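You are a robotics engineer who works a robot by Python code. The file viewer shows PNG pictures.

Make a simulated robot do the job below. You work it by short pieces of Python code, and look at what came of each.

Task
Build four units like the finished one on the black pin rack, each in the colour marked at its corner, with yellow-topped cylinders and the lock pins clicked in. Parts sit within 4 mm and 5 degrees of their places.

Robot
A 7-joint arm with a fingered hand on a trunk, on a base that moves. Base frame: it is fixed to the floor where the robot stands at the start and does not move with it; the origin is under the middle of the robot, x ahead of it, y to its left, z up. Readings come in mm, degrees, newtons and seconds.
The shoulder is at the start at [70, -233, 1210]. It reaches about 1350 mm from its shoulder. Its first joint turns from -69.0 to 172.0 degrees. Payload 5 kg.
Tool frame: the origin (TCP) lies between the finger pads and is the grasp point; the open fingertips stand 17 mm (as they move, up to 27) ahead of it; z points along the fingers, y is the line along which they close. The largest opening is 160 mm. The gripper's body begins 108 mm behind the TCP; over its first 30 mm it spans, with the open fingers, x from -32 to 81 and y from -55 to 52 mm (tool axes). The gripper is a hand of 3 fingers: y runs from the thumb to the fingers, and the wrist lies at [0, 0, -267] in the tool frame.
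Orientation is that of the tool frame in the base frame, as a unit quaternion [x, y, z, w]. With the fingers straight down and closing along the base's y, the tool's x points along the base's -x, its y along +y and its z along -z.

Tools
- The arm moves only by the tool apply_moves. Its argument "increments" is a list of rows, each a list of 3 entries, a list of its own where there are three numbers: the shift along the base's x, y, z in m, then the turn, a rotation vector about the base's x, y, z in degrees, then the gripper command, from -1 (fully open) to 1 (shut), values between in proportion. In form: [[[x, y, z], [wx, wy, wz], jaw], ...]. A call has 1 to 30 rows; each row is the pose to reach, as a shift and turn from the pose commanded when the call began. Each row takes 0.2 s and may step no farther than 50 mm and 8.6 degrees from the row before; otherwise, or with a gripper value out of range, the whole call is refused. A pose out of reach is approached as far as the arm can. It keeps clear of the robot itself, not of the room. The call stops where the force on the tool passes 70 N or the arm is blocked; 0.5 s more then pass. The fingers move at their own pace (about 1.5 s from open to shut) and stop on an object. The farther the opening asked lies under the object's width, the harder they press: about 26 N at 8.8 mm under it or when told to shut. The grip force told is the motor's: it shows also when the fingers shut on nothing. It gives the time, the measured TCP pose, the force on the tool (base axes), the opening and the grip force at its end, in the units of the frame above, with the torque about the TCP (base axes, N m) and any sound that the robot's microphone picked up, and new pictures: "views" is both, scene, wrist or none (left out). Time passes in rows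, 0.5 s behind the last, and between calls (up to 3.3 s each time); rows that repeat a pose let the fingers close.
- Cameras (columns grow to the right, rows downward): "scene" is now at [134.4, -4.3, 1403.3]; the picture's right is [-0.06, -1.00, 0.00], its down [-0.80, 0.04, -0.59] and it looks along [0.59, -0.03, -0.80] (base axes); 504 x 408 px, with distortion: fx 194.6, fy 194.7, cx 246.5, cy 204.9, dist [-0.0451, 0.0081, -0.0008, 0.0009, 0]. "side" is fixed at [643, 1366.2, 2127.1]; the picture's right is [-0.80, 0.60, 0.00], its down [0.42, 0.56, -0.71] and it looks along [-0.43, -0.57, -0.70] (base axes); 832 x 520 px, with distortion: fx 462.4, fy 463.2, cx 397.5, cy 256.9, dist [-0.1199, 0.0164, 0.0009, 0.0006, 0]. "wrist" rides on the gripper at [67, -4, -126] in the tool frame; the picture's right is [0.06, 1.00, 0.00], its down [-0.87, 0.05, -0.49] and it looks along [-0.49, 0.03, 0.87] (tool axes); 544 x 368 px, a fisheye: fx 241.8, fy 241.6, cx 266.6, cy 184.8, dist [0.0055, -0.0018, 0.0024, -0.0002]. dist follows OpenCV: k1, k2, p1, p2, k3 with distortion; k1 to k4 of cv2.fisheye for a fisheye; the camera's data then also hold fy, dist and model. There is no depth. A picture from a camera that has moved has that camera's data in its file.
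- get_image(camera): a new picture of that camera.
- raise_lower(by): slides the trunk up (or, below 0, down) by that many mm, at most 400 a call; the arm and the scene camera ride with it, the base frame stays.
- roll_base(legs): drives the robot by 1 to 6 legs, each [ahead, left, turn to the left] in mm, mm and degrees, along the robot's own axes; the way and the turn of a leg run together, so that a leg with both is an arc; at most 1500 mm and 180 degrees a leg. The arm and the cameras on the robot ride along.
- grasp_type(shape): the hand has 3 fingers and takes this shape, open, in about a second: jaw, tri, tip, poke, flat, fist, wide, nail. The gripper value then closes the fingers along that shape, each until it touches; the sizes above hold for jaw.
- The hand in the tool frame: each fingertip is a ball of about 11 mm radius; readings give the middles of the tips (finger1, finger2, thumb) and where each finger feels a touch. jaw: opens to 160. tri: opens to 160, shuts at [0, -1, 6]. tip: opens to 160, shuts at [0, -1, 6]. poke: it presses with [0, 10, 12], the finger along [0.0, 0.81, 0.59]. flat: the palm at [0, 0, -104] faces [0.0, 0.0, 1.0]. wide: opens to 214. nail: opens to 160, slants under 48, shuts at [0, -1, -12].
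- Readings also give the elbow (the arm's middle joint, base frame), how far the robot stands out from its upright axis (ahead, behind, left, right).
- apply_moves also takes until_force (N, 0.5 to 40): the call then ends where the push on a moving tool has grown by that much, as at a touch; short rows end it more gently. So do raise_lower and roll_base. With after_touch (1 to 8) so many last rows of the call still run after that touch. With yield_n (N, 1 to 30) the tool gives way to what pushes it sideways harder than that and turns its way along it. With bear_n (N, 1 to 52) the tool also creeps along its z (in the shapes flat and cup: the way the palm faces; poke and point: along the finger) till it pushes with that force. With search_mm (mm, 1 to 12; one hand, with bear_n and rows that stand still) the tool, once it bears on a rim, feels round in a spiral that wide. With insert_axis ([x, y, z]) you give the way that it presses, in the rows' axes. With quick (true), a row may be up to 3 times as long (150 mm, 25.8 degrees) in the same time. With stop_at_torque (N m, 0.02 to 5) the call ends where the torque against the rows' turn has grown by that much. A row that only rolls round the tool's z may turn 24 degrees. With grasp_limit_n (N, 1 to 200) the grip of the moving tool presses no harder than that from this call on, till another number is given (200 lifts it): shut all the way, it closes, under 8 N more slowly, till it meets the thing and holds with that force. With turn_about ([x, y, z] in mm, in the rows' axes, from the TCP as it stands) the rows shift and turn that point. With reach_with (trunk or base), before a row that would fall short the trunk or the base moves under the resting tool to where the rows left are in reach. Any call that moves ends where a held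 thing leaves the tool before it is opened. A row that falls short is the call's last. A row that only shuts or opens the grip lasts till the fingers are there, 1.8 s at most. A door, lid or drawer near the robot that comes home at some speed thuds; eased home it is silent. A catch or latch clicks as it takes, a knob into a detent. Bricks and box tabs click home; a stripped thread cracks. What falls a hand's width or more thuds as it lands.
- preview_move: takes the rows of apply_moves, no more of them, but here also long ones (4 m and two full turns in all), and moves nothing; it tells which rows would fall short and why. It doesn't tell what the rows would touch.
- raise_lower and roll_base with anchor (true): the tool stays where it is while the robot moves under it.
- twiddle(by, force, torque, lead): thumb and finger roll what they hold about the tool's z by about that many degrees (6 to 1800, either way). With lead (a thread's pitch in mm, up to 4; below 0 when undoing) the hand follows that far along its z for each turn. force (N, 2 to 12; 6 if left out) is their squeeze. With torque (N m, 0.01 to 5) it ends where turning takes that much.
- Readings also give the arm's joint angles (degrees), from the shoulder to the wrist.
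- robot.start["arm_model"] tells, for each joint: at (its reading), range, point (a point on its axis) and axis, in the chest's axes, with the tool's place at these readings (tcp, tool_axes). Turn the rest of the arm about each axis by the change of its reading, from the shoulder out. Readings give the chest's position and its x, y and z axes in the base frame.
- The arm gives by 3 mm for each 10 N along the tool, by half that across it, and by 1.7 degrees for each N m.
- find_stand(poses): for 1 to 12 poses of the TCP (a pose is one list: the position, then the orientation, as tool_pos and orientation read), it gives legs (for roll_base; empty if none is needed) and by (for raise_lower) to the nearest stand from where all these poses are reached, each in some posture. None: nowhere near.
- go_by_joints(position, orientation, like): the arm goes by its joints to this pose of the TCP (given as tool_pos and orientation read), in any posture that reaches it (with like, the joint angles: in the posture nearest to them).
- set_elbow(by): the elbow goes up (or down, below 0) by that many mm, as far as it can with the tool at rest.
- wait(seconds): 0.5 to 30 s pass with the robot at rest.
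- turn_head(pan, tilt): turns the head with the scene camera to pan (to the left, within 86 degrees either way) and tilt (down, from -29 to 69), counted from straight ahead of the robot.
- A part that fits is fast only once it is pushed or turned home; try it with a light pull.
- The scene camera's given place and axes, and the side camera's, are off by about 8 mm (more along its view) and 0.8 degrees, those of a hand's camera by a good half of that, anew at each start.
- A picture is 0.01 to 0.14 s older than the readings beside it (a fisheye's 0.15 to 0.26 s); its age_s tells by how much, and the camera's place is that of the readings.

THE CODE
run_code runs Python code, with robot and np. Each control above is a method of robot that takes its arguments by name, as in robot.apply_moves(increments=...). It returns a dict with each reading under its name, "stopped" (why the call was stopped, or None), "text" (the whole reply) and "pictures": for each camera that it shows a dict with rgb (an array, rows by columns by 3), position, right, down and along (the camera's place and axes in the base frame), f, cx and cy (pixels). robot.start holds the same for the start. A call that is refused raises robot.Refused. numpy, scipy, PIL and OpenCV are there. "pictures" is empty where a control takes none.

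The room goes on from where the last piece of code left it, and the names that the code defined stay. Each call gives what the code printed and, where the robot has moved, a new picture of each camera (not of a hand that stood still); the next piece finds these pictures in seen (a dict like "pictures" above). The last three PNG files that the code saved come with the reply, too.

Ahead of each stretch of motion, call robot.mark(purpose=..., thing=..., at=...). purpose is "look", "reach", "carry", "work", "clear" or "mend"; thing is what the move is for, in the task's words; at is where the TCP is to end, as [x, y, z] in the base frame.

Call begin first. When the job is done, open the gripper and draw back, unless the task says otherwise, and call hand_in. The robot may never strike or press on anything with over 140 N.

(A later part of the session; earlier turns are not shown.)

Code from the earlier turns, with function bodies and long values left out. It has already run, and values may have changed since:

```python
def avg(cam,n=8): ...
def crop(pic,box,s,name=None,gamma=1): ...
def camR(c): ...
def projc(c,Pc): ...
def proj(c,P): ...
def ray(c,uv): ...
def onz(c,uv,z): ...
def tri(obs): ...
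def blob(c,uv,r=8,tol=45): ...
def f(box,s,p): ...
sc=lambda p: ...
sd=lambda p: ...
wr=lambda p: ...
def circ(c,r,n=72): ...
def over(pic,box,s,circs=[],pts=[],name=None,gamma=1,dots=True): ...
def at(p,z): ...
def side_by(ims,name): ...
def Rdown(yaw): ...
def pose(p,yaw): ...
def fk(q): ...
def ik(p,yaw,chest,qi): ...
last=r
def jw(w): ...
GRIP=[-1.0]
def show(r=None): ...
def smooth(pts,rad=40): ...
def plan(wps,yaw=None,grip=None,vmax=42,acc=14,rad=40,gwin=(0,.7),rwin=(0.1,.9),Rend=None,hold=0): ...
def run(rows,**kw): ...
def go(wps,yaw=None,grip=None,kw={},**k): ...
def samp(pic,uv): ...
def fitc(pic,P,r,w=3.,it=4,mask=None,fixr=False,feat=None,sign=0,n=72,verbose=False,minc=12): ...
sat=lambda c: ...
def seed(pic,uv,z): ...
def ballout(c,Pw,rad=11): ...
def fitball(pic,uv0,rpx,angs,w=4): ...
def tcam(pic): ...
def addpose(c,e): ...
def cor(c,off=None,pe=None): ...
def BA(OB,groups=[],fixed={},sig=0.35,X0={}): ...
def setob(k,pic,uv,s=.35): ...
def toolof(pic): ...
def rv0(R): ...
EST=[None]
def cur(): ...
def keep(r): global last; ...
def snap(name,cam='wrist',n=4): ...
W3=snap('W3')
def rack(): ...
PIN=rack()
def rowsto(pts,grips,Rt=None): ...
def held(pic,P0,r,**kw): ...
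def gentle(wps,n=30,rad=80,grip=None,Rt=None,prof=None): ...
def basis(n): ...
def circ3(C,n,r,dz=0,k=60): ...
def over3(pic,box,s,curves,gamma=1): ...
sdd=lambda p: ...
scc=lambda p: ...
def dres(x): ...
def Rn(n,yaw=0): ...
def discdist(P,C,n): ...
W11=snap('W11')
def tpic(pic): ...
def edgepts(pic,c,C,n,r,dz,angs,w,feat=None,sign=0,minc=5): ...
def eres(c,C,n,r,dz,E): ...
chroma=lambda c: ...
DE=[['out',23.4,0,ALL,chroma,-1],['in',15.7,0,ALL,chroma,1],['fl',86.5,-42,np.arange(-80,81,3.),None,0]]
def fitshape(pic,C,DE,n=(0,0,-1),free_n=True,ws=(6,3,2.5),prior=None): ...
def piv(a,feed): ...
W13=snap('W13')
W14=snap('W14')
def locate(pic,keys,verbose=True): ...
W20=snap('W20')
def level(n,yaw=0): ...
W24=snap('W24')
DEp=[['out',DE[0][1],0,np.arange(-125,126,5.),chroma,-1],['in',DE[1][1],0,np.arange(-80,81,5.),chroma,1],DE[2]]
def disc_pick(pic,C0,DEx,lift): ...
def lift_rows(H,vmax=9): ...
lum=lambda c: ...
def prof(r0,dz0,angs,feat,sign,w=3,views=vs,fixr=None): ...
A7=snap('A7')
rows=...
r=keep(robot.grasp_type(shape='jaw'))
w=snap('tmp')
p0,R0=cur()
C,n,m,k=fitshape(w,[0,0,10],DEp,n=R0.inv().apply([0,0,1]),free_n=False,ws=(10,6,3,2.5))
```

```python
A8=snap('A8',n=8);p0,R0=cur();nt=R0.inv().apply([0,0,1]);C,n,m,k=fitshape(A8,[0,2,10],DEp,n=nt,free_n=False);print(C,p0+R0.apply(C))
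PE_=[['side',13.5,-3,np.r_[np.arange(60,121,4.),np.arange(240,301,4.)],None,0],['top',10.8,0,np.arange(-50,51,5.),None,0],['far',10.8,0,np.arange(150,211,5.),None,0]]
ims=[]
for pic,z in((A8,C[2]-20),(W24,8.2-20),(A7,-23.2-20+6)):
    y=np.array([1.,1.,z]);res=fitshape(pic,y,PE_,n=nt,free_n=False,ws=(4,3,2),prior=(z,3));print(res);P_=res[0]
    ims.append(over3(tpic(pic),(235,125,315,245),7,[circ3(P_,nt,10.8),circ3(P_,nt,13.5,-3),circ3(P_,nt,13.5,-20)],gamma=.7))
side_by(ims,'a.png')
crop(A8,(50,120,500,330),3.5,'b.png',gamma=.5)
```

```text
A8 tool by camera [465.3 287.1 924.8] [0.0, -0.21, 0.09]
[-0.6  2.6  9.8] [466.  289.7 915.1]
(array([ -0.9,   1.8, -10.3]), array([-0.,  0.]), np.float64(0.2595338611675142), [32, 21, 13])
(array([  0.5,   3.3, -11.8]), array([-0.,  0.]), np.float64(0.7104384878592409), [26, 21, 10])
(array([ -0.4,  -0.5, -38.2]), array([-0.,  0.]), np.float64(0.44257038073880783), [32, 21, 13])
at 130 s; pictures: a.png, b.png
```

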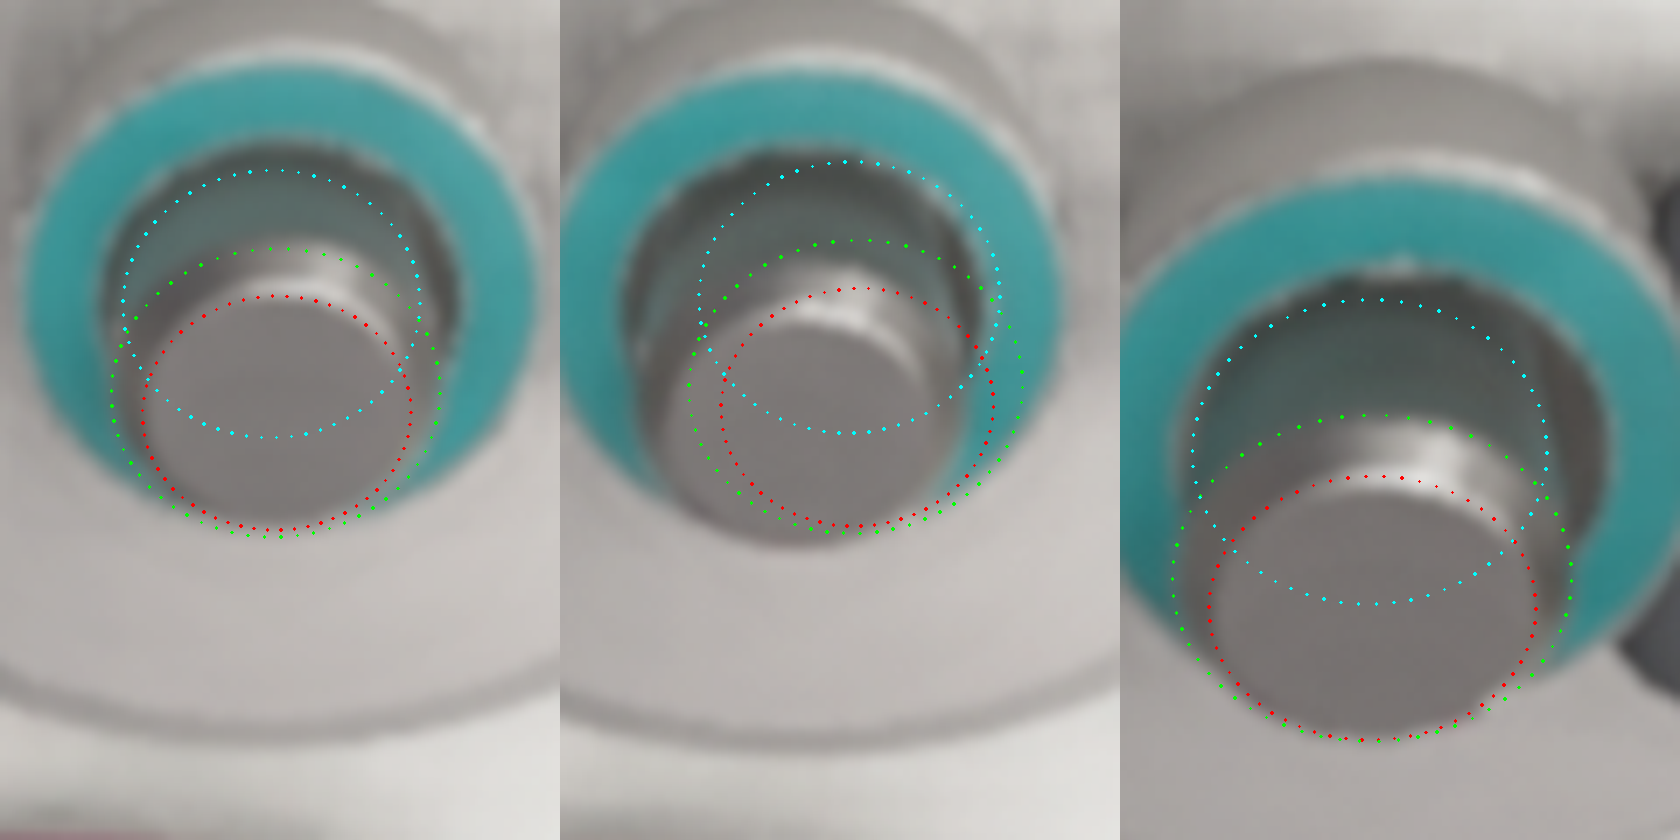

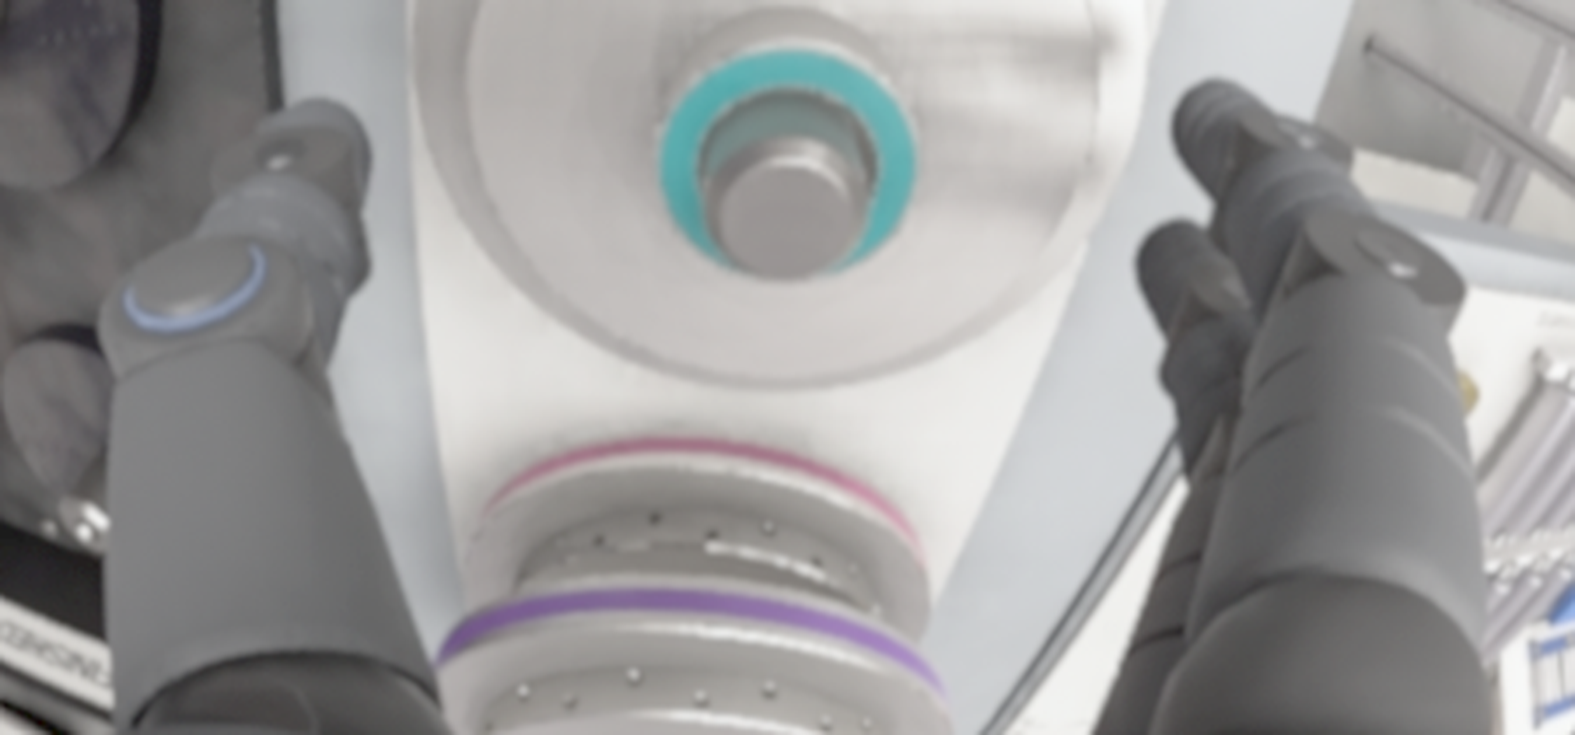

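```python
robot.mark(purpose="mend",thing="teal disc",at=[465,290,909])
d=[.0006,.003,-.0014]
r=run([[d,[0,0,0],jw(w_)] for w_ in(140,118,96,74,56,50)]+[[d,[0,0,0],1]]*4)
B1=snap('B1');C,n,m,k=fitshape(B1,[0,0,8],DEp);print(C,np.degrees(n),m,k);crop(B1,(150,80,400,260),5,'a.png')
```

```text
stop: None | pos [463.9, 290.2, 926.7] rot [0.0, -0.23, 0.11] F [-0.8, 2.6, 9.4] T [-0.03, -0.04, 0.03] gap 33.7 gf 23.5 
   tips [[16.0, 23.6, 4.8], [-14.9, 24.0, 5.0], [0.4, -24.1, 1.9]] q [104.7, -8.5, -110.1, 86.6, -68.6, 15.3, 95.7]
   > mean force: [0.08, 0.38, 1.57]
   > touch: [[10.9, 20.7, 16.3], [-10.7, 21.4, 15.1], [0.7, -21.8, 10.9]]
   > joints allow a turn about the tool's z of: [80.0, -190.0]
   > stops so far: 1, the hardest at 74 N
B1 tool by camera [465.2 290.9 926.1] [-0.02, -0.17, 0.13]
[-0.7 -1.9 14.5] [-1.5 -0.3] 0.22451792786143043 [33, 31, 54]
at 135 s; pictures: scene, wrist, side, a.png
```

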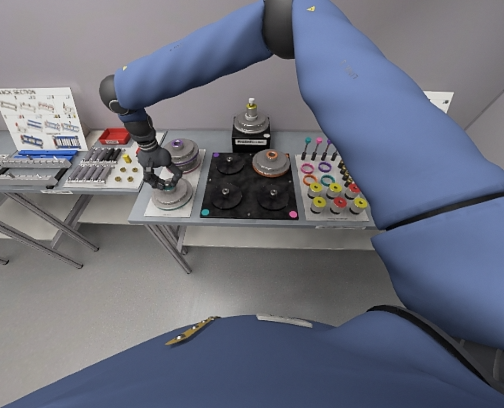

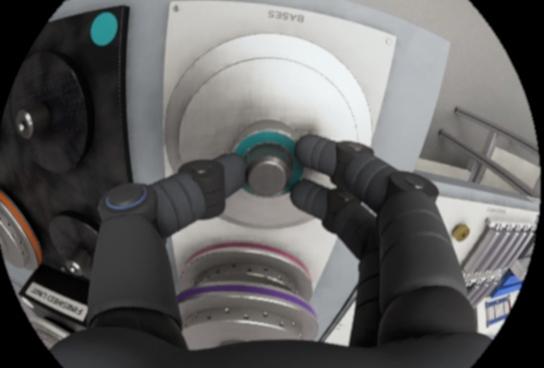

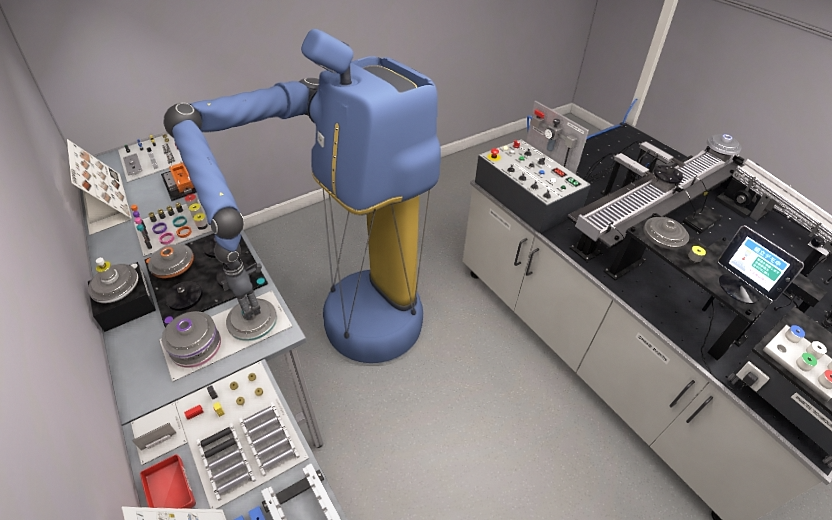

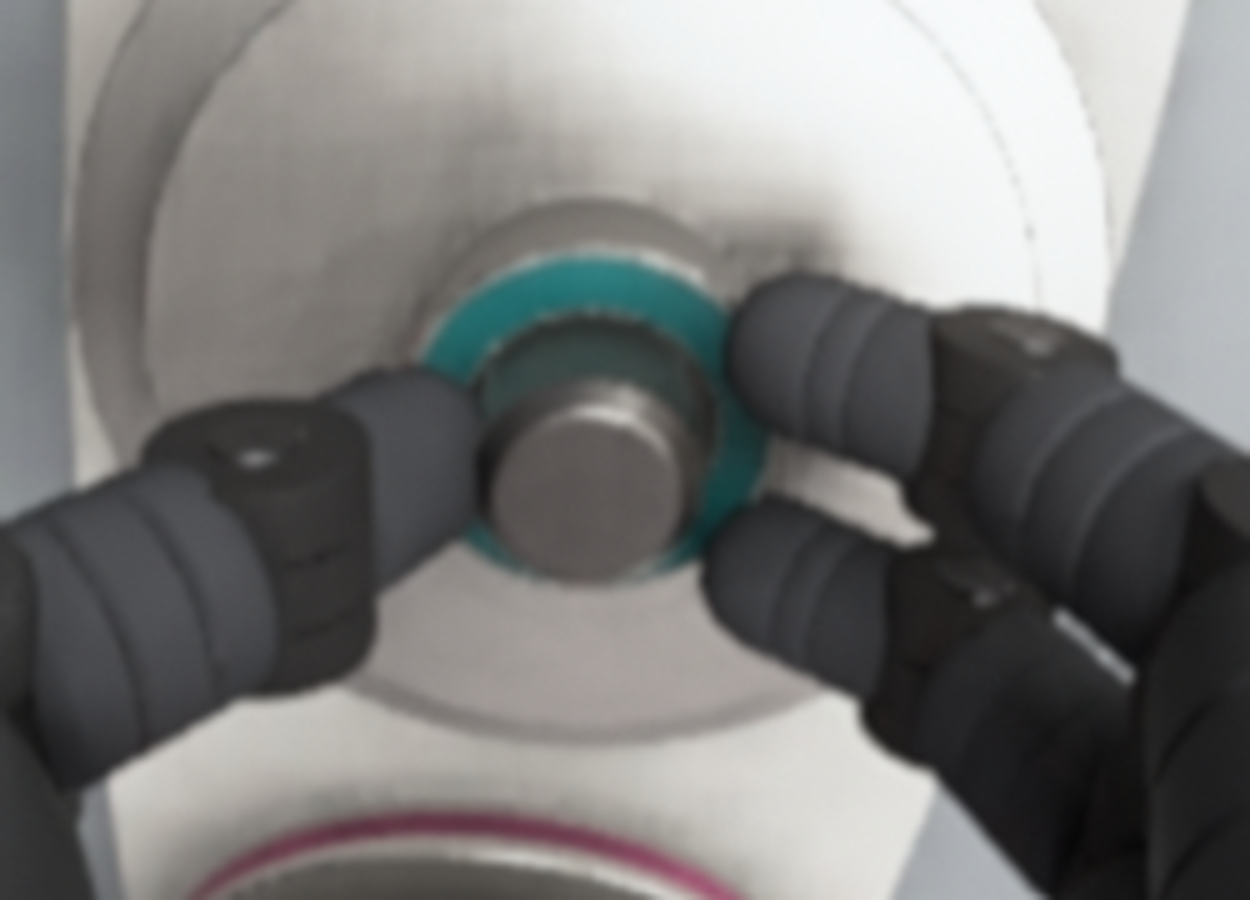

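```python
g=jw(38)
r=run([[[.0003,-.0012,.002],[0,0,0],g],[[.0003,-.0012,.002],[0,0,0],g],[[.0003,-.0012,.002],[0,0,0],g]])
w=snap('tmp');C,n,m,k=fitshape(w,[0,0,14],DEp);print(C,np.degrees(n),m,k)
r=run([[[0,0,-z/1000],[0,0,0],g] for z in(3,6,9,12,15,18,20,22,24,26,26,26)],until_force=38)
B2=snap('B2');C,n,m,k=fitshape(B2,[0,0,-3],DEp,ws=(10,6,3,2.5));print(C,np.degrees(n),m,k);crop(B2,(150,80,400,260),5,'a.png')
```

```text
stop: None | pos [465.6, 288.6, 925.5] rot [-0.11, -0.23, 0.11] F [1.1, 1.3, 0.5] T [0.02, 0.0, -0.01] gap 39.9 gf 0.0 
   tips [[14.2, 32.2, 6.8], [-15.8, 30.4, 6.2], [-0.2, -35.9, 6.3]] q [104.6, -8.4, -110.2, 86.8, -68.6, 15.2, 95.7]
   > mean force: [-0.4, 1.01, 4.8]
   > touch: [-, [-11.9, 22.7, 10.6], -]
   > joints allow a turn about the tool's z of: [80.0, -190.0]
   > stops so far: 1, the hardest at 74 N
tmp tool by camera [463.8 288.9 924. ] [0.05, -0.19, 0.06]
[ 0.3  0.4 11.3] [-0.7 -0.2] 0.19551561204297718 [51, 33, 54]
stop: None | pos [466.3, 287.2, 908.8] rot [0.11, -0.23, 0.23] F [1.1, -0.9, 25.1] T [0.05, 0.03, 0.02] gap 43.0 gf 15.1 
   tips [[15.0, 30.5, 6.2], [-15.0, 29.8, 6.3], [-0.3, -32.2, 4.0]] q [103.2, -8.5, -110.8, 86.1, -68.1, 14.0, 95.2]
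   > mean force: [0.54, -0.25, 25.8]
   > touch: [[13.5, 25.7, 10.1], [-11.5, 25.8, 9.6], [1.4, -28.3, 8.4]]
   > joints allow a turn about the tool's z of: [80.0, -180.0]
   > stops so far: 1, the hardest at 74 N
B2 tool by camera [465.6 288.6 908.6] [0.1, -0.24, 0.22]
[ 0.7  0.7 -6.1] [-0.8  0.2] 0.19908267407612085 [51, 33, 54]
at 139 s; pictures: scene, wrist, side, a.png
```

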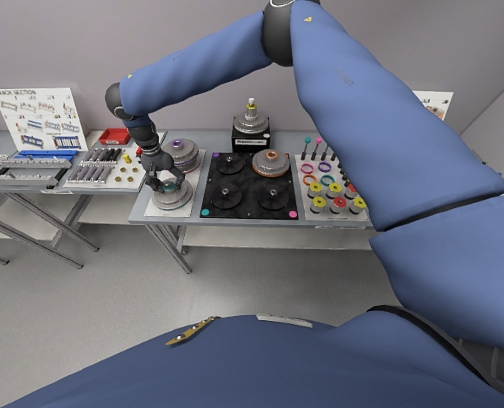

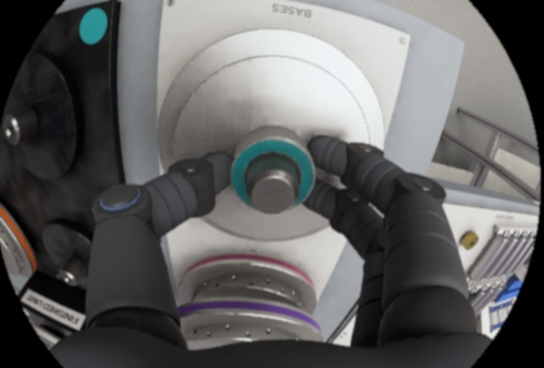

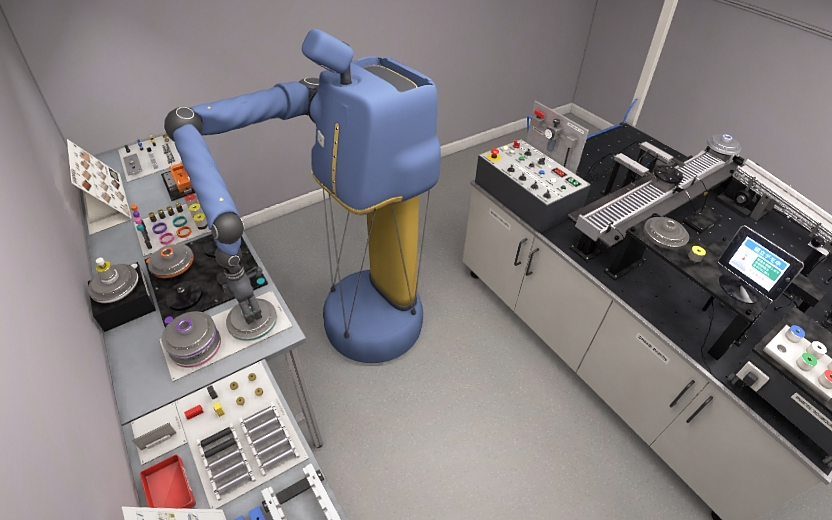

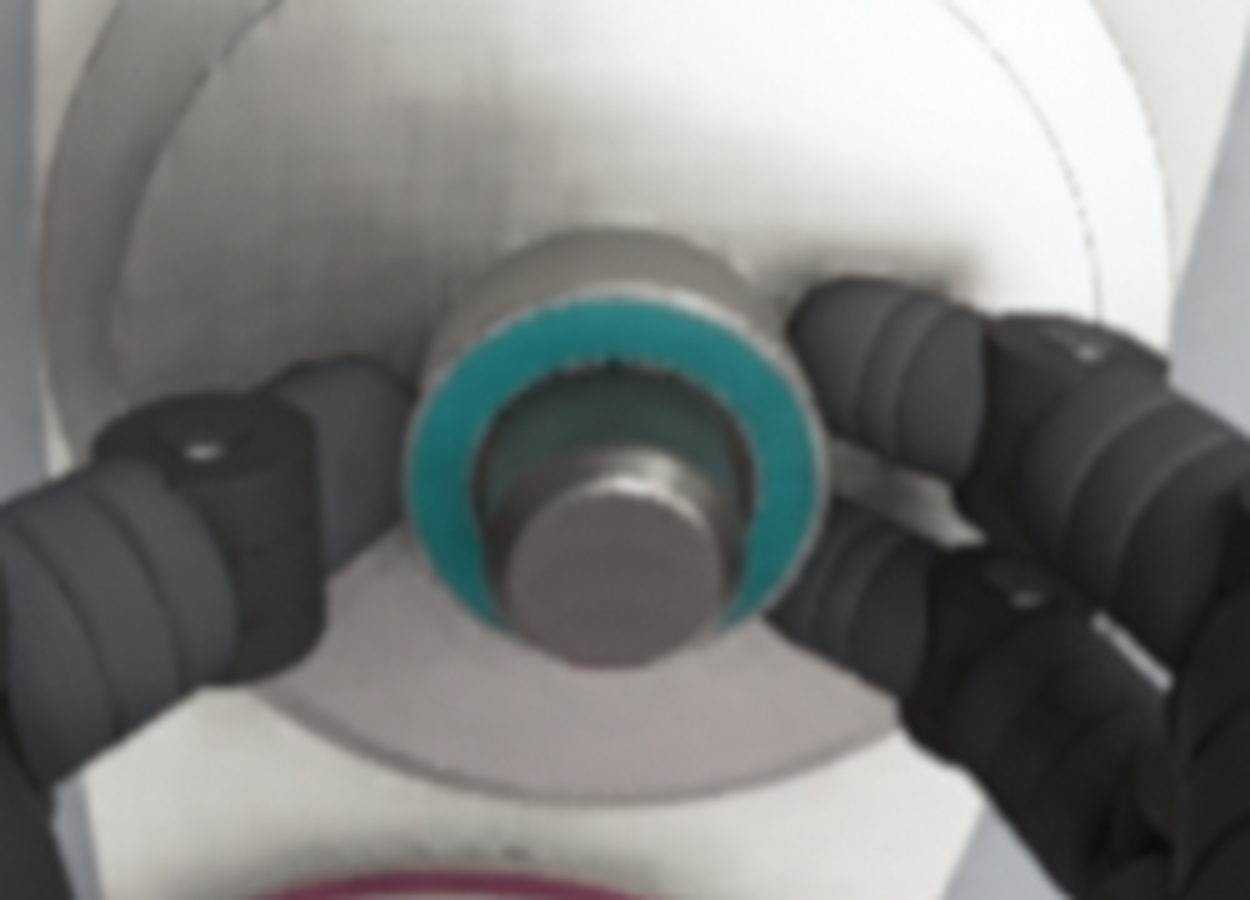

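```python
r=run([[[0,0,z/1000],[0,0,0],g_] for z,g_ in((3,g),(6,g),(7.5,g),(7.5,1),(7.5,1),(7.5,1),(7.5,1))])
B3=snap('B3');C,n,m,k=fitshape(B3,[0,0,-5],DEp);print(C,np.degrees(n),m,k)
robot.mark(purpose="carry",thing="teal disc",at=[464,289,1000])
r=run([[[0,0,z/1000],[0,0,0],1] for z in(1,2,3,4,5,6,7,8,9,9.5,9.5,9.5,9.5)])
B4=snap('B4');C,n,m,k=fitshape(B4,[0,0,-3],DEp);print(C,np.degrees(n),m,k);side_by([crop(B3,(190,100,360,240),5),crop(B4,(190,100,360,240),5)],'a.png')
```

```text
stop: None | pos [466.3, 287.3, 909.1] rot [0.11, -0.23, 0.11] F [1.9, -0.5, 7.1] T [0.08, 0.0, 0.04] gap 41.8 gf 26.1 
   tips [[14.9, 29.6, 6.1], [-15.0, 29.8, 6.3], [-0.3, -32.2, 4.0]] q [103.3, -8.6, -111.2, 86.4, -67.6, 14.0, 95.6]
   > mean force: [1.05, -1.25, 5.8]
   > touch: [[11.2, 23.4, 6.5], [-11.2, 22.8, 6.2], [1.5, -22.9, 4.4]]
   > joints allow a turn about the tool's z of: [80.0, -180.0]
   > stops so far: 1, the hardest at 74 N
B3 tool by camera [465.6 288.7 908.8] [0.08, -0.18, 0.21]
[ 0.7  0.6 -5.8] [-0.7  0.3] 0.20489359889103936 [51, 33, 54]
stop: None | pos [465.2, 289.3, 910.1] rot [0.0, -0.11, 0.11] F [-1.0, -1.1, -9.4] T [0.03, 0.02, 0.0] gap 40.8 gf 26.6 
   tips [[14.9, 29.6, 6.1], [-15.0, 29.8, 6.3], [-0.3, -32.2, 4.0]] q [103.4, -8.6, -110.9, 86.6, -67.9, 14.1, 95.8]
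   > mean force: [-0.22, -1.0, -10.49]
   > touch: [[12.3, 23.8, 6.1], [-11.0, 22.1, 6.2], [0.7, -22.8, 4.2]]
   > joints allow a turn about the tool's z of: [80.0, -180.0]
   > stops so far: 1, the hardest at 74 N
B4 tool by camera [465.1 288.8 910. ] [0.05, -0.18, -0.04]
[ 0.9  0.7 -4.2] [-0.6  0.2] 0.21569571903480028 [51, 33, 54]
at 143 s; pictures: scene, wrist, side, a.png
```

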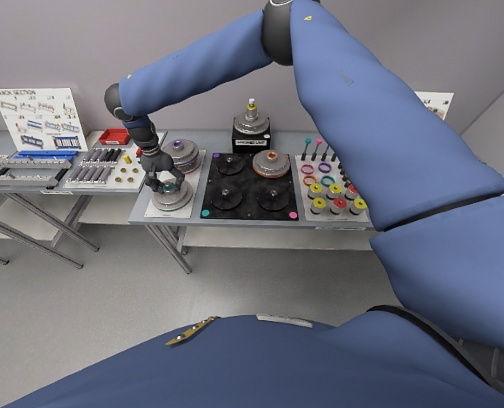

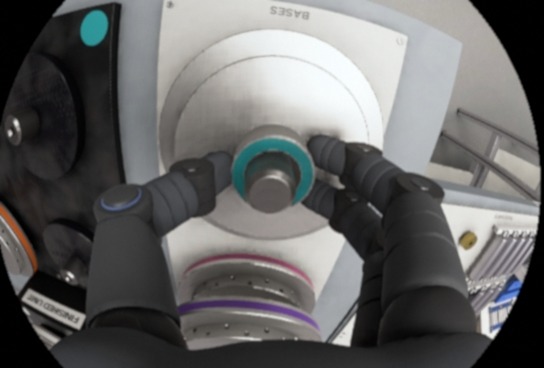

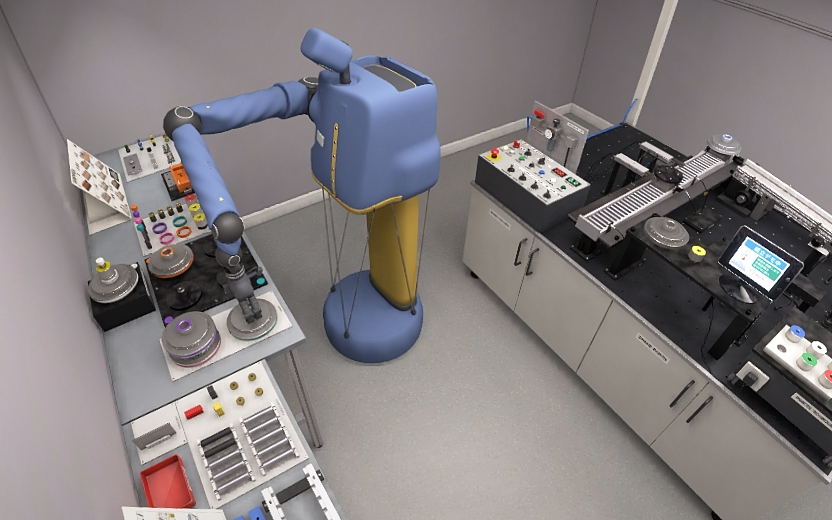

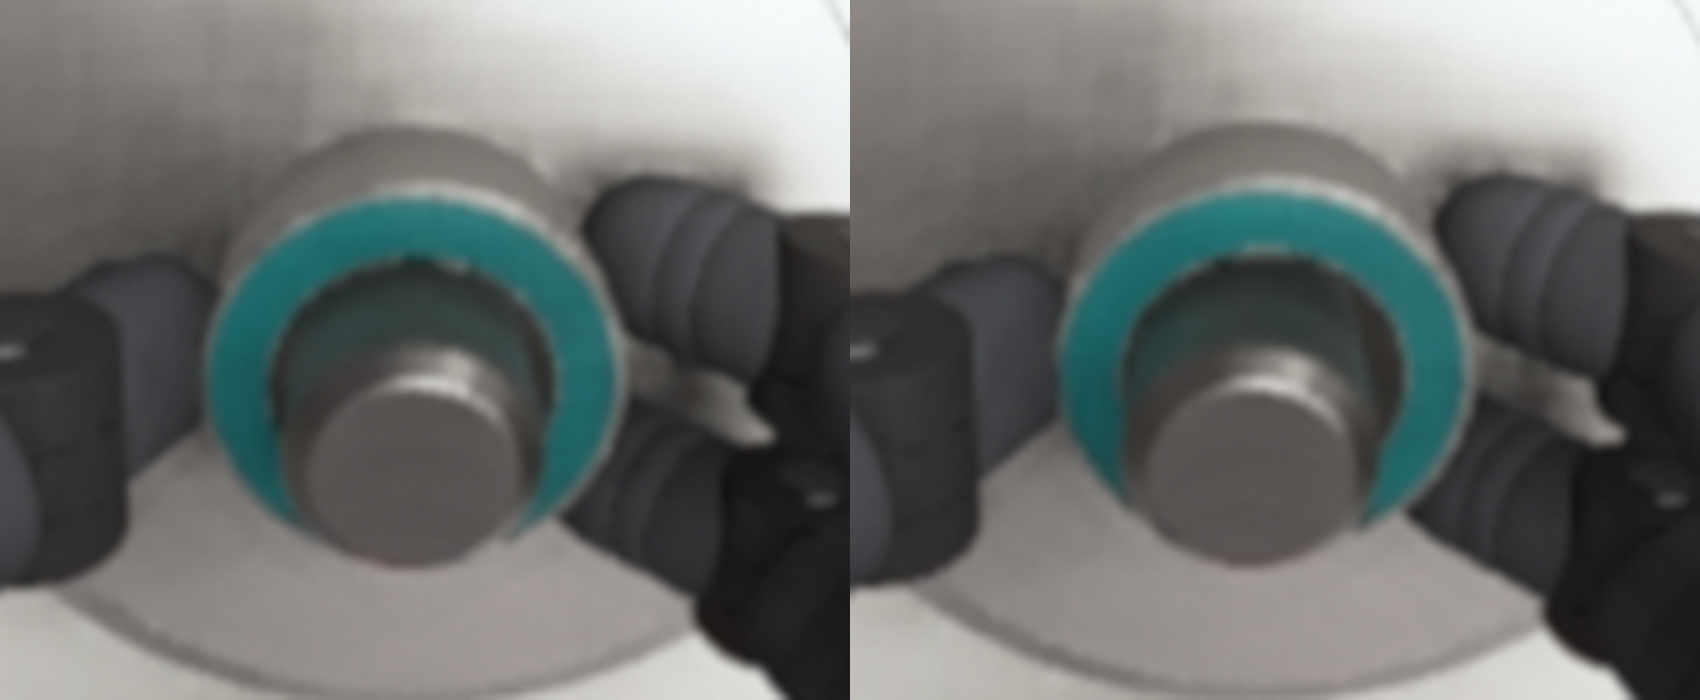

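```python
r=run([[[0,-.0012*min(z/4,1),z/1000],[0,0,0],1] for z in(1,2,3,4,5,6,7,7.5,7.5,7.5,7.5)])
B5=snap('B5');C,n,m,k=fitshape(B5,[0,0,-3],DEp);print(C,np.degrees(n),m,k);side_by([crop(B4,(190,100,360,240),5),crop(B5,(190,100,360,240),5)],'a.png')
print(last['chest position'],last['trunk travel left (down, up)'])
```

```text
stop: None | pos [465.9, 288.4, 916.3] rot [0.0, -0.23, 0.11] F [-0.7, 0.1, -11.9] T [-0.01, -0.01, -0.02] gap 40.1 gf 25.6 
   tips [[14.5, 30.5, 7.6], [-15.0, 29.8, 6.3], [-0.5, -31.0, 3.8]] q [103.8, -8.5, -110.6, 86.7, -68.3, 14.4, 95.7]
   > mean force: [0.27, -0.3, -11.37]
   > touch: [[12.2, 24.0, 6.1], [-10.3, 22.6, 5.7], [1.1, -23.4, 4.3]]
   > joints allow a turn about the tool's z of: [80.0, -190.0]
   > stops so far: 1, the hardest at 74 N
B5 tool by camera [465.1 290.  916.2] [-0.12, -0.17, 0.0]
[ 1.   1.2 -3.5] [0.  0.6] 0.20133458853764163 [51, 33, 53]
[-202.6, -0.9, 1304.1] [-691.0, 249.0]
at 145 s; pictures: scene, wrist, side, a.png
```

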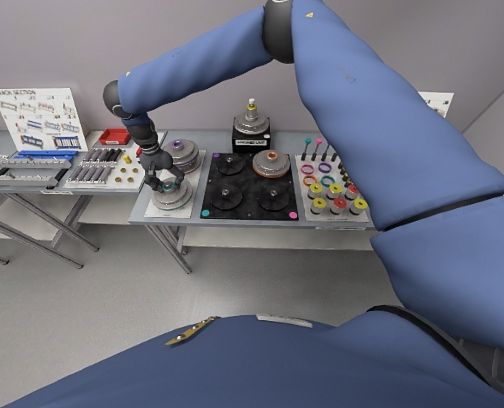

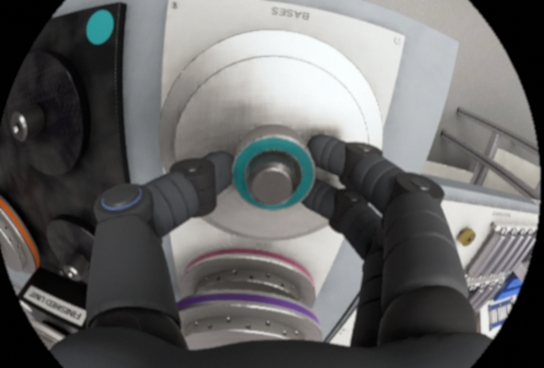

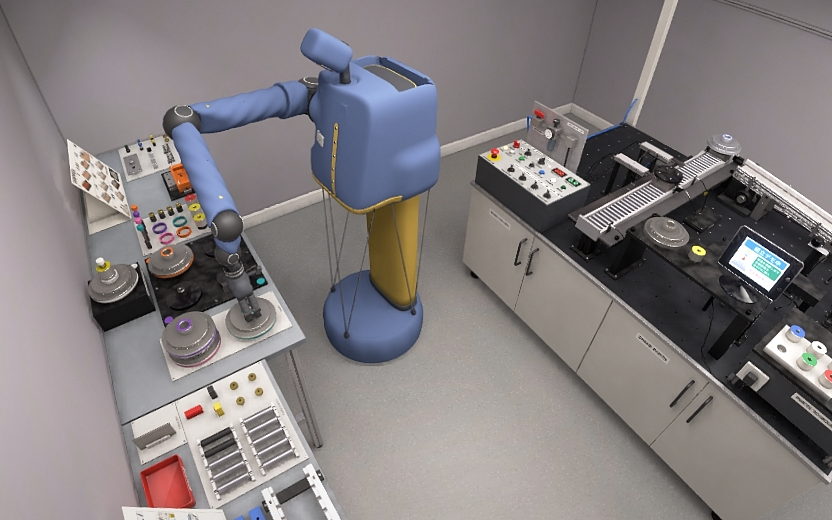

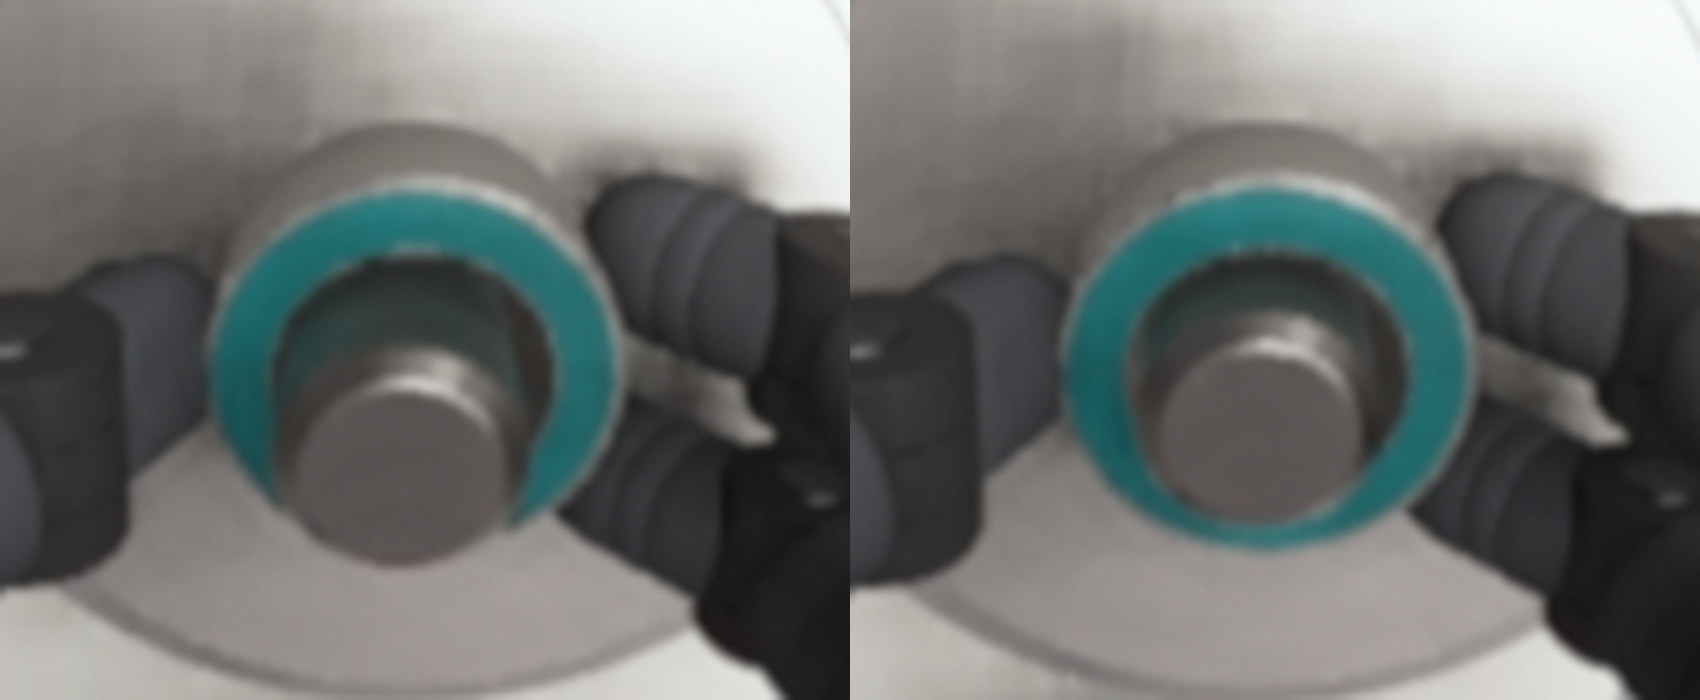

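```python
r=run([[[0,-.0006*min(z/10,1),z/1000],[0,0,0],1] for z in(1,3,6,9.5,13,16.5,20,23,24.5,25,25,25)])
B6=snap('B6');C,n,m,k=fitshape(B6,[0,0,-3],DE);print(C,np.degrees(n),m,k);print(fitshape(B6,[0,0,-3],DEp)[0]);side_by([crop(B5,(190,100,360,240),5),crop(B6,(190,100,360,240),5)],'a.png')
```

```text
stop: None | pos [465.2, 288.0, 948.6] rot [0.0, -0.23, 0.11] F [1.1, 0.1, -18.1] T [-0.05, -0.02, 0.02] gap 40.1 gf 25.7 
   tips [[14.5, 30.5, 7.6], [-15.0, 29.8, 6.3], [-0.5, -31.0, 3.8]] q [105.6, -7.9, -108.8, 87.3, -69.9, 15.9, 95.8]
   > mean force: [0.15, -0.16, -17.73]
   > touch: [[12.6, 24.6, 6.0], [-11.1, 23.7, 6.2], [1.0, -22.5, 4.0]]
   > joints allow a turn about the tool's z of: [80.0, -190.0]
   > stops so far: 1, the hardest at 74 N
B6 tool by camera [464.3 288.7 948.3] [-0.11, -0.27, 0.14]
[ 1.   1.2 -3.5] [-0.   0.5] 0.23517361521948738 [72, 72, 54]
[ 1.   1.2 -3.4]
at 148 s; pictures: scene, wrist, side, a.png
```

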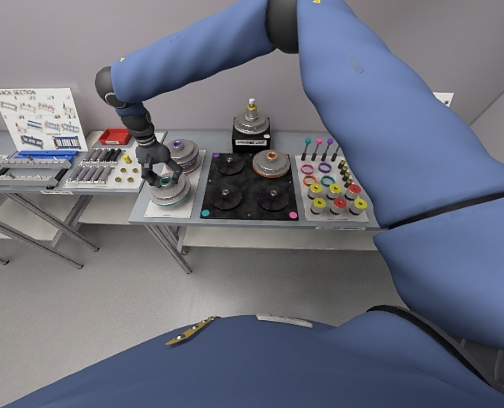

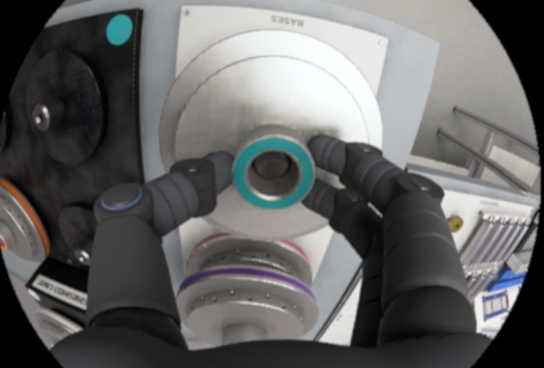

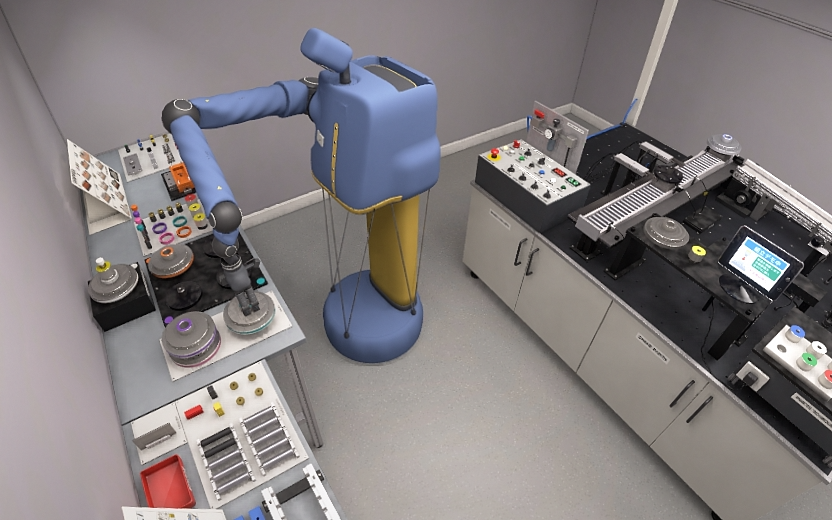

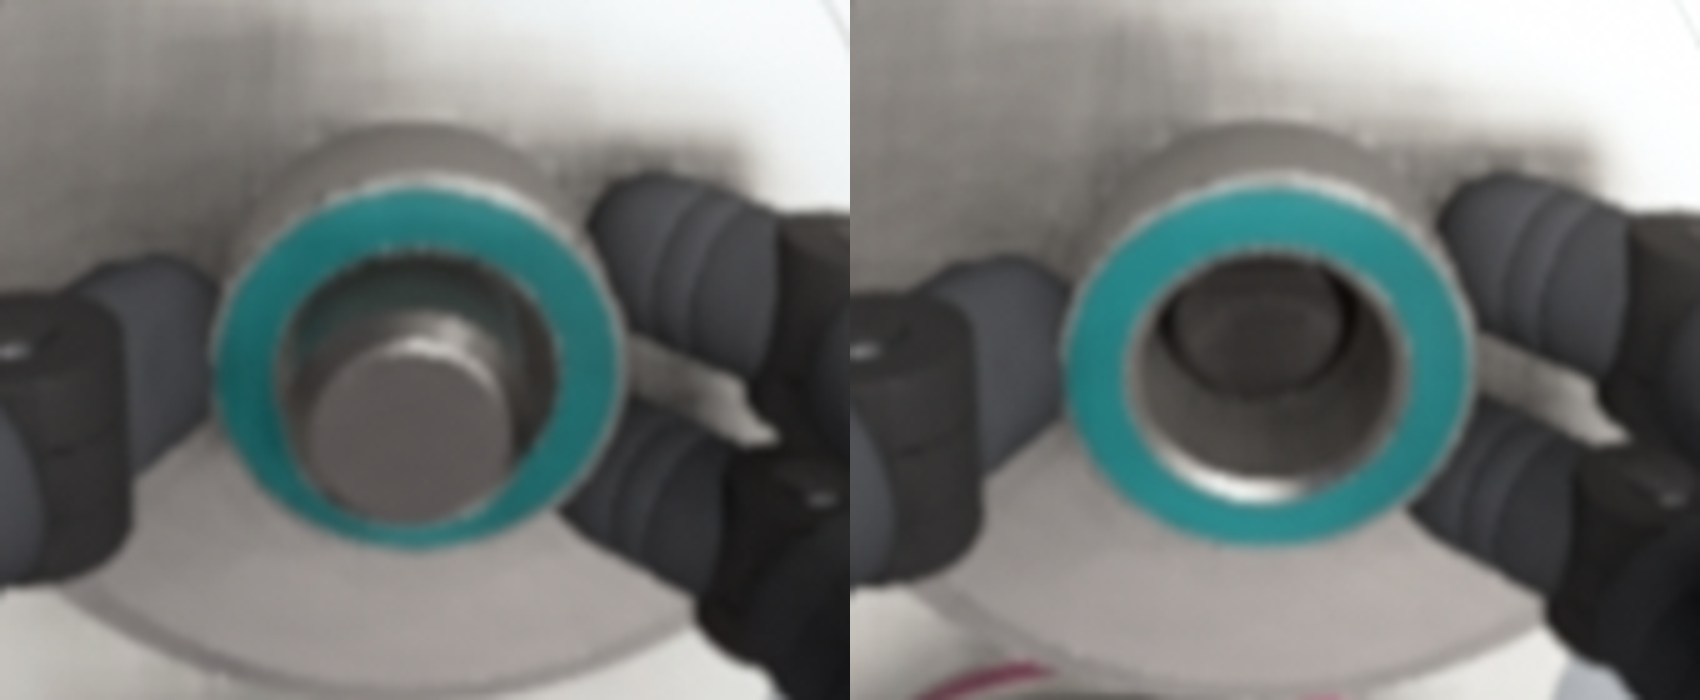

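```python
r=run([[[0,0,z/1000],[0,0,0],1] for z in(2,7,14,22,30,38,45,50,52,52)])
B7=snap('B7');C,n,m,k=fitshape(B7,[0,0,-3],DE);print(C,np.degrees(n),m,k)
try: locate(B7,['dteal','dpur','dora','hubP'])
except Exception as e: print(e)
```

```text
stop: None | pos [464.7, 287.6, 1001.0] rot [0.0, -0.23, 0.11] F [0.9, 0.6, -18.1] T [0.01, -0.04, -0.04] gap 40.0 gf 25.5 
   tips [[14.5, 30.5, 7.6], [-15.0, 29.8, 6.3], [-0.5, -31.0, 3.8]] q [109.1, -7.2, -106.5, 87.8, -71.9, 19.2, 95.5]
   > touch: [[12.5, 24.7, 5.6], [-11.3, 23.7, 5.7], [1.3, -23.4, 3.9]]
   > joints allow a turn about the tool's z of: [80.0, -200.0]
   > stops so far: 1, the hardest at 74 N
B7 tool by camera [ 464.7  287.8 1000.2] [-0.19, -0.21, 0.02]
[ 1.1  1.2 -3.2] [0.5 0.6] 0.20292071151044982 [72, 72, 54]
located by ['dteal', 'dora', 'hubP'] [0.3 0.5 0.2] -> [ 465.   288.3 1000.5] [-0.18, -0.23, 0.02] res [-0.   0.1 -0.1 -0.2  0.2  0.1]
at 150 s; pictures: scene, wrist, side
```

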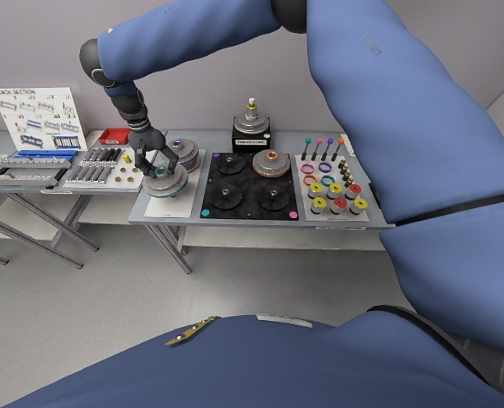

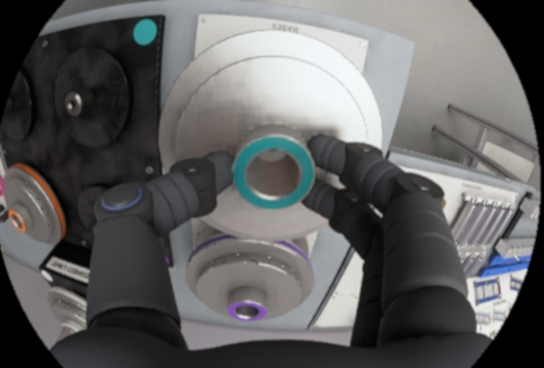

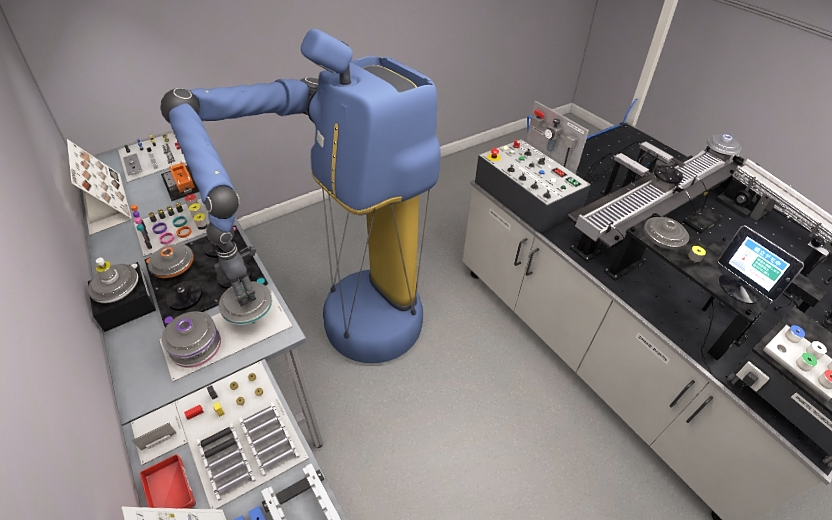

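```python
def pinfit(pic,P,show_=None):
    c=cor(pic);v=c['position'][:2]-P[:2];a0=np.degrees(np.arctan2(v[1],v[0]))
    Pz=np.r_[P[:2],905.3]
    P_,r_,uv=fitc(pic,Pz,14.0,w=3,feat=lum,sign=-1,minc=4)
    return P_,r_,uv
ims=[]
for nm,pic in(('W11',W11),('W13',W13),('W14',W14),('W20',W20),('B7',B7),('W3',W3)):
    if nm in('W11','W13'): locate(pic,['dteal'],False)
    P_,r_,uv=pinfit(pic,np.r_[PIN['teal']+[0,-1.3],905]);print(nm,P_,round(r_,1));u=uv.round().astype(int);h_=28 if nm in('W11','W13') else 18
    ims.append(over(pic,(u[0]-h_,u[1]-h_,u[0]+h_,u[1]+h_),150/h_,[(P_,r_),(at(P_,907.5),6.3)],gamma=.6))
side_by(ims,'a.png')
print(fitc(B7,[610.4,-150,935.5],23.4,feat=sat,sign=-1,verbose=True))
EST[0]=toolof(B7)
```

```text
W11 [432.7  60.1 905.3] 13.8
W13 [432.5  60.5 905.3] 14.1
W14 [433.5  59.8 905.3] 14.2
W20 [433.3  59.9 905.3] 14.3
B7 [432.9  59.7 905.3] 14.5
W3 [433.1  59.5 905.3] 14.4
fit [ 609.1 -147.1  935.5] 24.29 n 72 med 1.21
(array([ 609.1, -147.1,  935.5]), np.float64(24.29422510128949), array([ 16.4, 220.6]))
at 150 s; pictures: a.png
```

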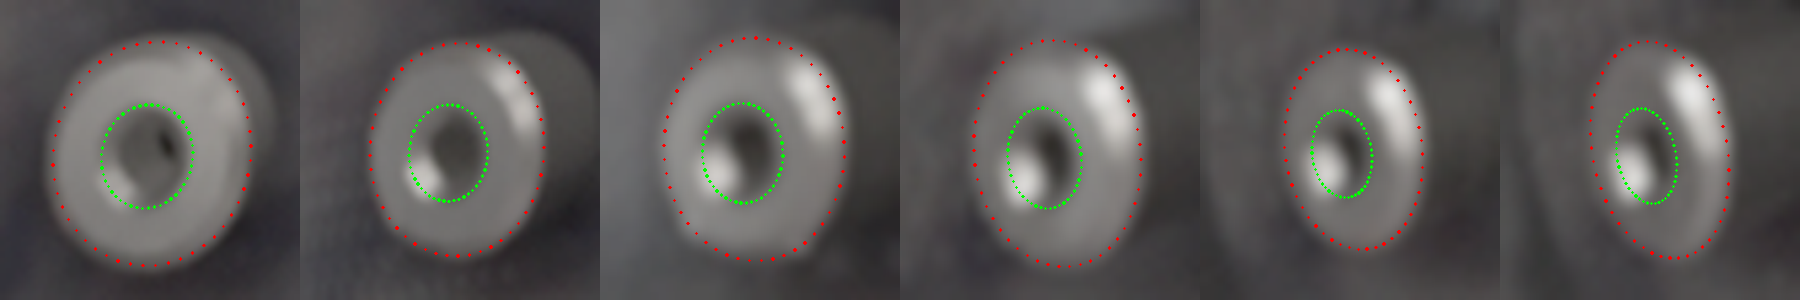

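```python
import inspect
print(DE)
print(DEp)
print(cur())
```

```text
[['out', np.float64(23.387821134859724), 0, array([  0.,   5.,  10.,  15.,  20.,  25.,  30.,  35.,  40.,  45.,  50.,  55.,  60.,  65.,  70.,  75.,  80.,  85.,  90.,  95., 100., 105., 110.,
       115., 120., 125., 130., 135., 140., 145., 150., 155., 160., 165., 170., 175., 180., 185., 190., 195., 200., 205., 210., 215., 220., 225.,
       230., 235., 240., 245., 250., 255., 260., 265., 270., 275., 280., 285., 290., 295., 300., 305., 310., 315., 320., 325., 330., 335., 340.,
       345., 350., 355.]), <function <lambda> at 0x7f5e37afe160>, -1], ['in', np.float64(16.767539442581363), 0, array([  0.,   5.,  10.,  15.,  20.,  25.,  30.,  35.,  40.,  45.,  50.,  55.,  60.,  65.,  70.,  75.,  80.,  85.,  90.,  95., 100., 105., 110.,
       115., 120., 125., 130., 135., 140., 145., 150., 155., 160., 165., 170., 175., 180., 185., 190., 195., 200., 205., 210., 215., 220., 225.,
       230., 235., 240., 245., 250., 255., 260., 265., 270., 275., 280., 285., 290., 295., 300., 305., 310., 315., 320., 325., 330., 335., 340.,
       345., 350., 355.]), <function <lambda> at 0x7f5e37afe160>, 1], ['fl', np.float64(85.16623547353332), np.float64(-37.70937516755839), array([-80., -77., -74., -71., -68., -65., -62., -59., -56., -53., -50., -47., -44., -41., -38., -35., -32., -29., -26., -23., -20., -17., -14.,
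       -11.,  -8.,  -5.,  -2.,   1.,   4.,   7.,  10.,  13.,  16.,  19.,  22.,  25.,  28.,  31.,  34.,  37.,  40.,  43.,  46.,  49.,  52.,  55.,
        58.,  61.,  64.,  67.,  70.,  73.,  76.,  79.]), None, 0]]
[['out', np.float64(23.387821134859724), 0, array([-125., -120., -115., -110., -105., -100.,  -95.,  -90.,  -85.,  -80.,  -75.,  -70.,  -65.,  -60.,  -55.,  -50.,  -45.,  -40.,  -35.,  -30.,
        -25.,  -20.,  -15.,  -10.,   -5.,    0.,    5.,   10.,   15.,   20.,   25.,   30.,   35.,   40.,   45.,   50.,   55.,   60.,   65.,   70.,
         75.,   80.,   85.,   90.,   95.,  100.,  105.,  110.,  115.,  120.,  125.]), <function <lambda> at 0x7f5e37afe160>, -1], ['in', np.float64(16.767539442581363), 0, array([-80., -75., -70., -65., -60., -55., -50., -45., -40., -35., -30., -25., -20., -15., -10.,  -5.,   0.,   5.,  10.,  15.,  20.,  25.,  30.,
        35.,  40.,  45.,  50.,  55.,  60.,  65.,  70.,  75.,  80.]), <function <lambda> at 0x7f5e37afe160>, 1], ['fl', np.float64(85.16623547353332), np.float64(-37.70937516755839), array([-80., -77., -74., -71., -68., -65., -62., -59., -56., -53., -50., -47., -44., -41., -38., -35., -32., -29., -26., -23., -20., -17., -14.,
       -11.,  -8.,  -5.,  -2.,   1.,   4.,   7.,  10.,  13.,  16.,  19.,  22.,  25.,  28.,  31.,  34.,  37.,  40.,  43.,  46.,  49.,  52.,  55.,
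        58.,  61.,  64.,  67.,  70.,  73.,  76.,  79.]), None, 0]]
(array([ 465. ,  288.3, 1000.5]), Rotation.from_matrix(array([[-1., -0.,  0.],
                            [-0.,  1., -0.],
                            [-0., -0., -1.]])))
at 150 s; pictures: none, as the robot has not moved
```

```python
from PIL import Image
for cam in ['scene','wrist','side']:
    p=robot.get_image(camera=cam)
    pic=p['pictures'][cam] if 'pictures' in p else p
    im=Image.fromarray(pic['rgb']);im=im.resize((im.width*2,im.height*2),Image.LANCZOS);im.save(f'now_{cam}.png')
```

```text
at 150 s; pictures: now_scene.png, now_wrist.png, now_side.png
```

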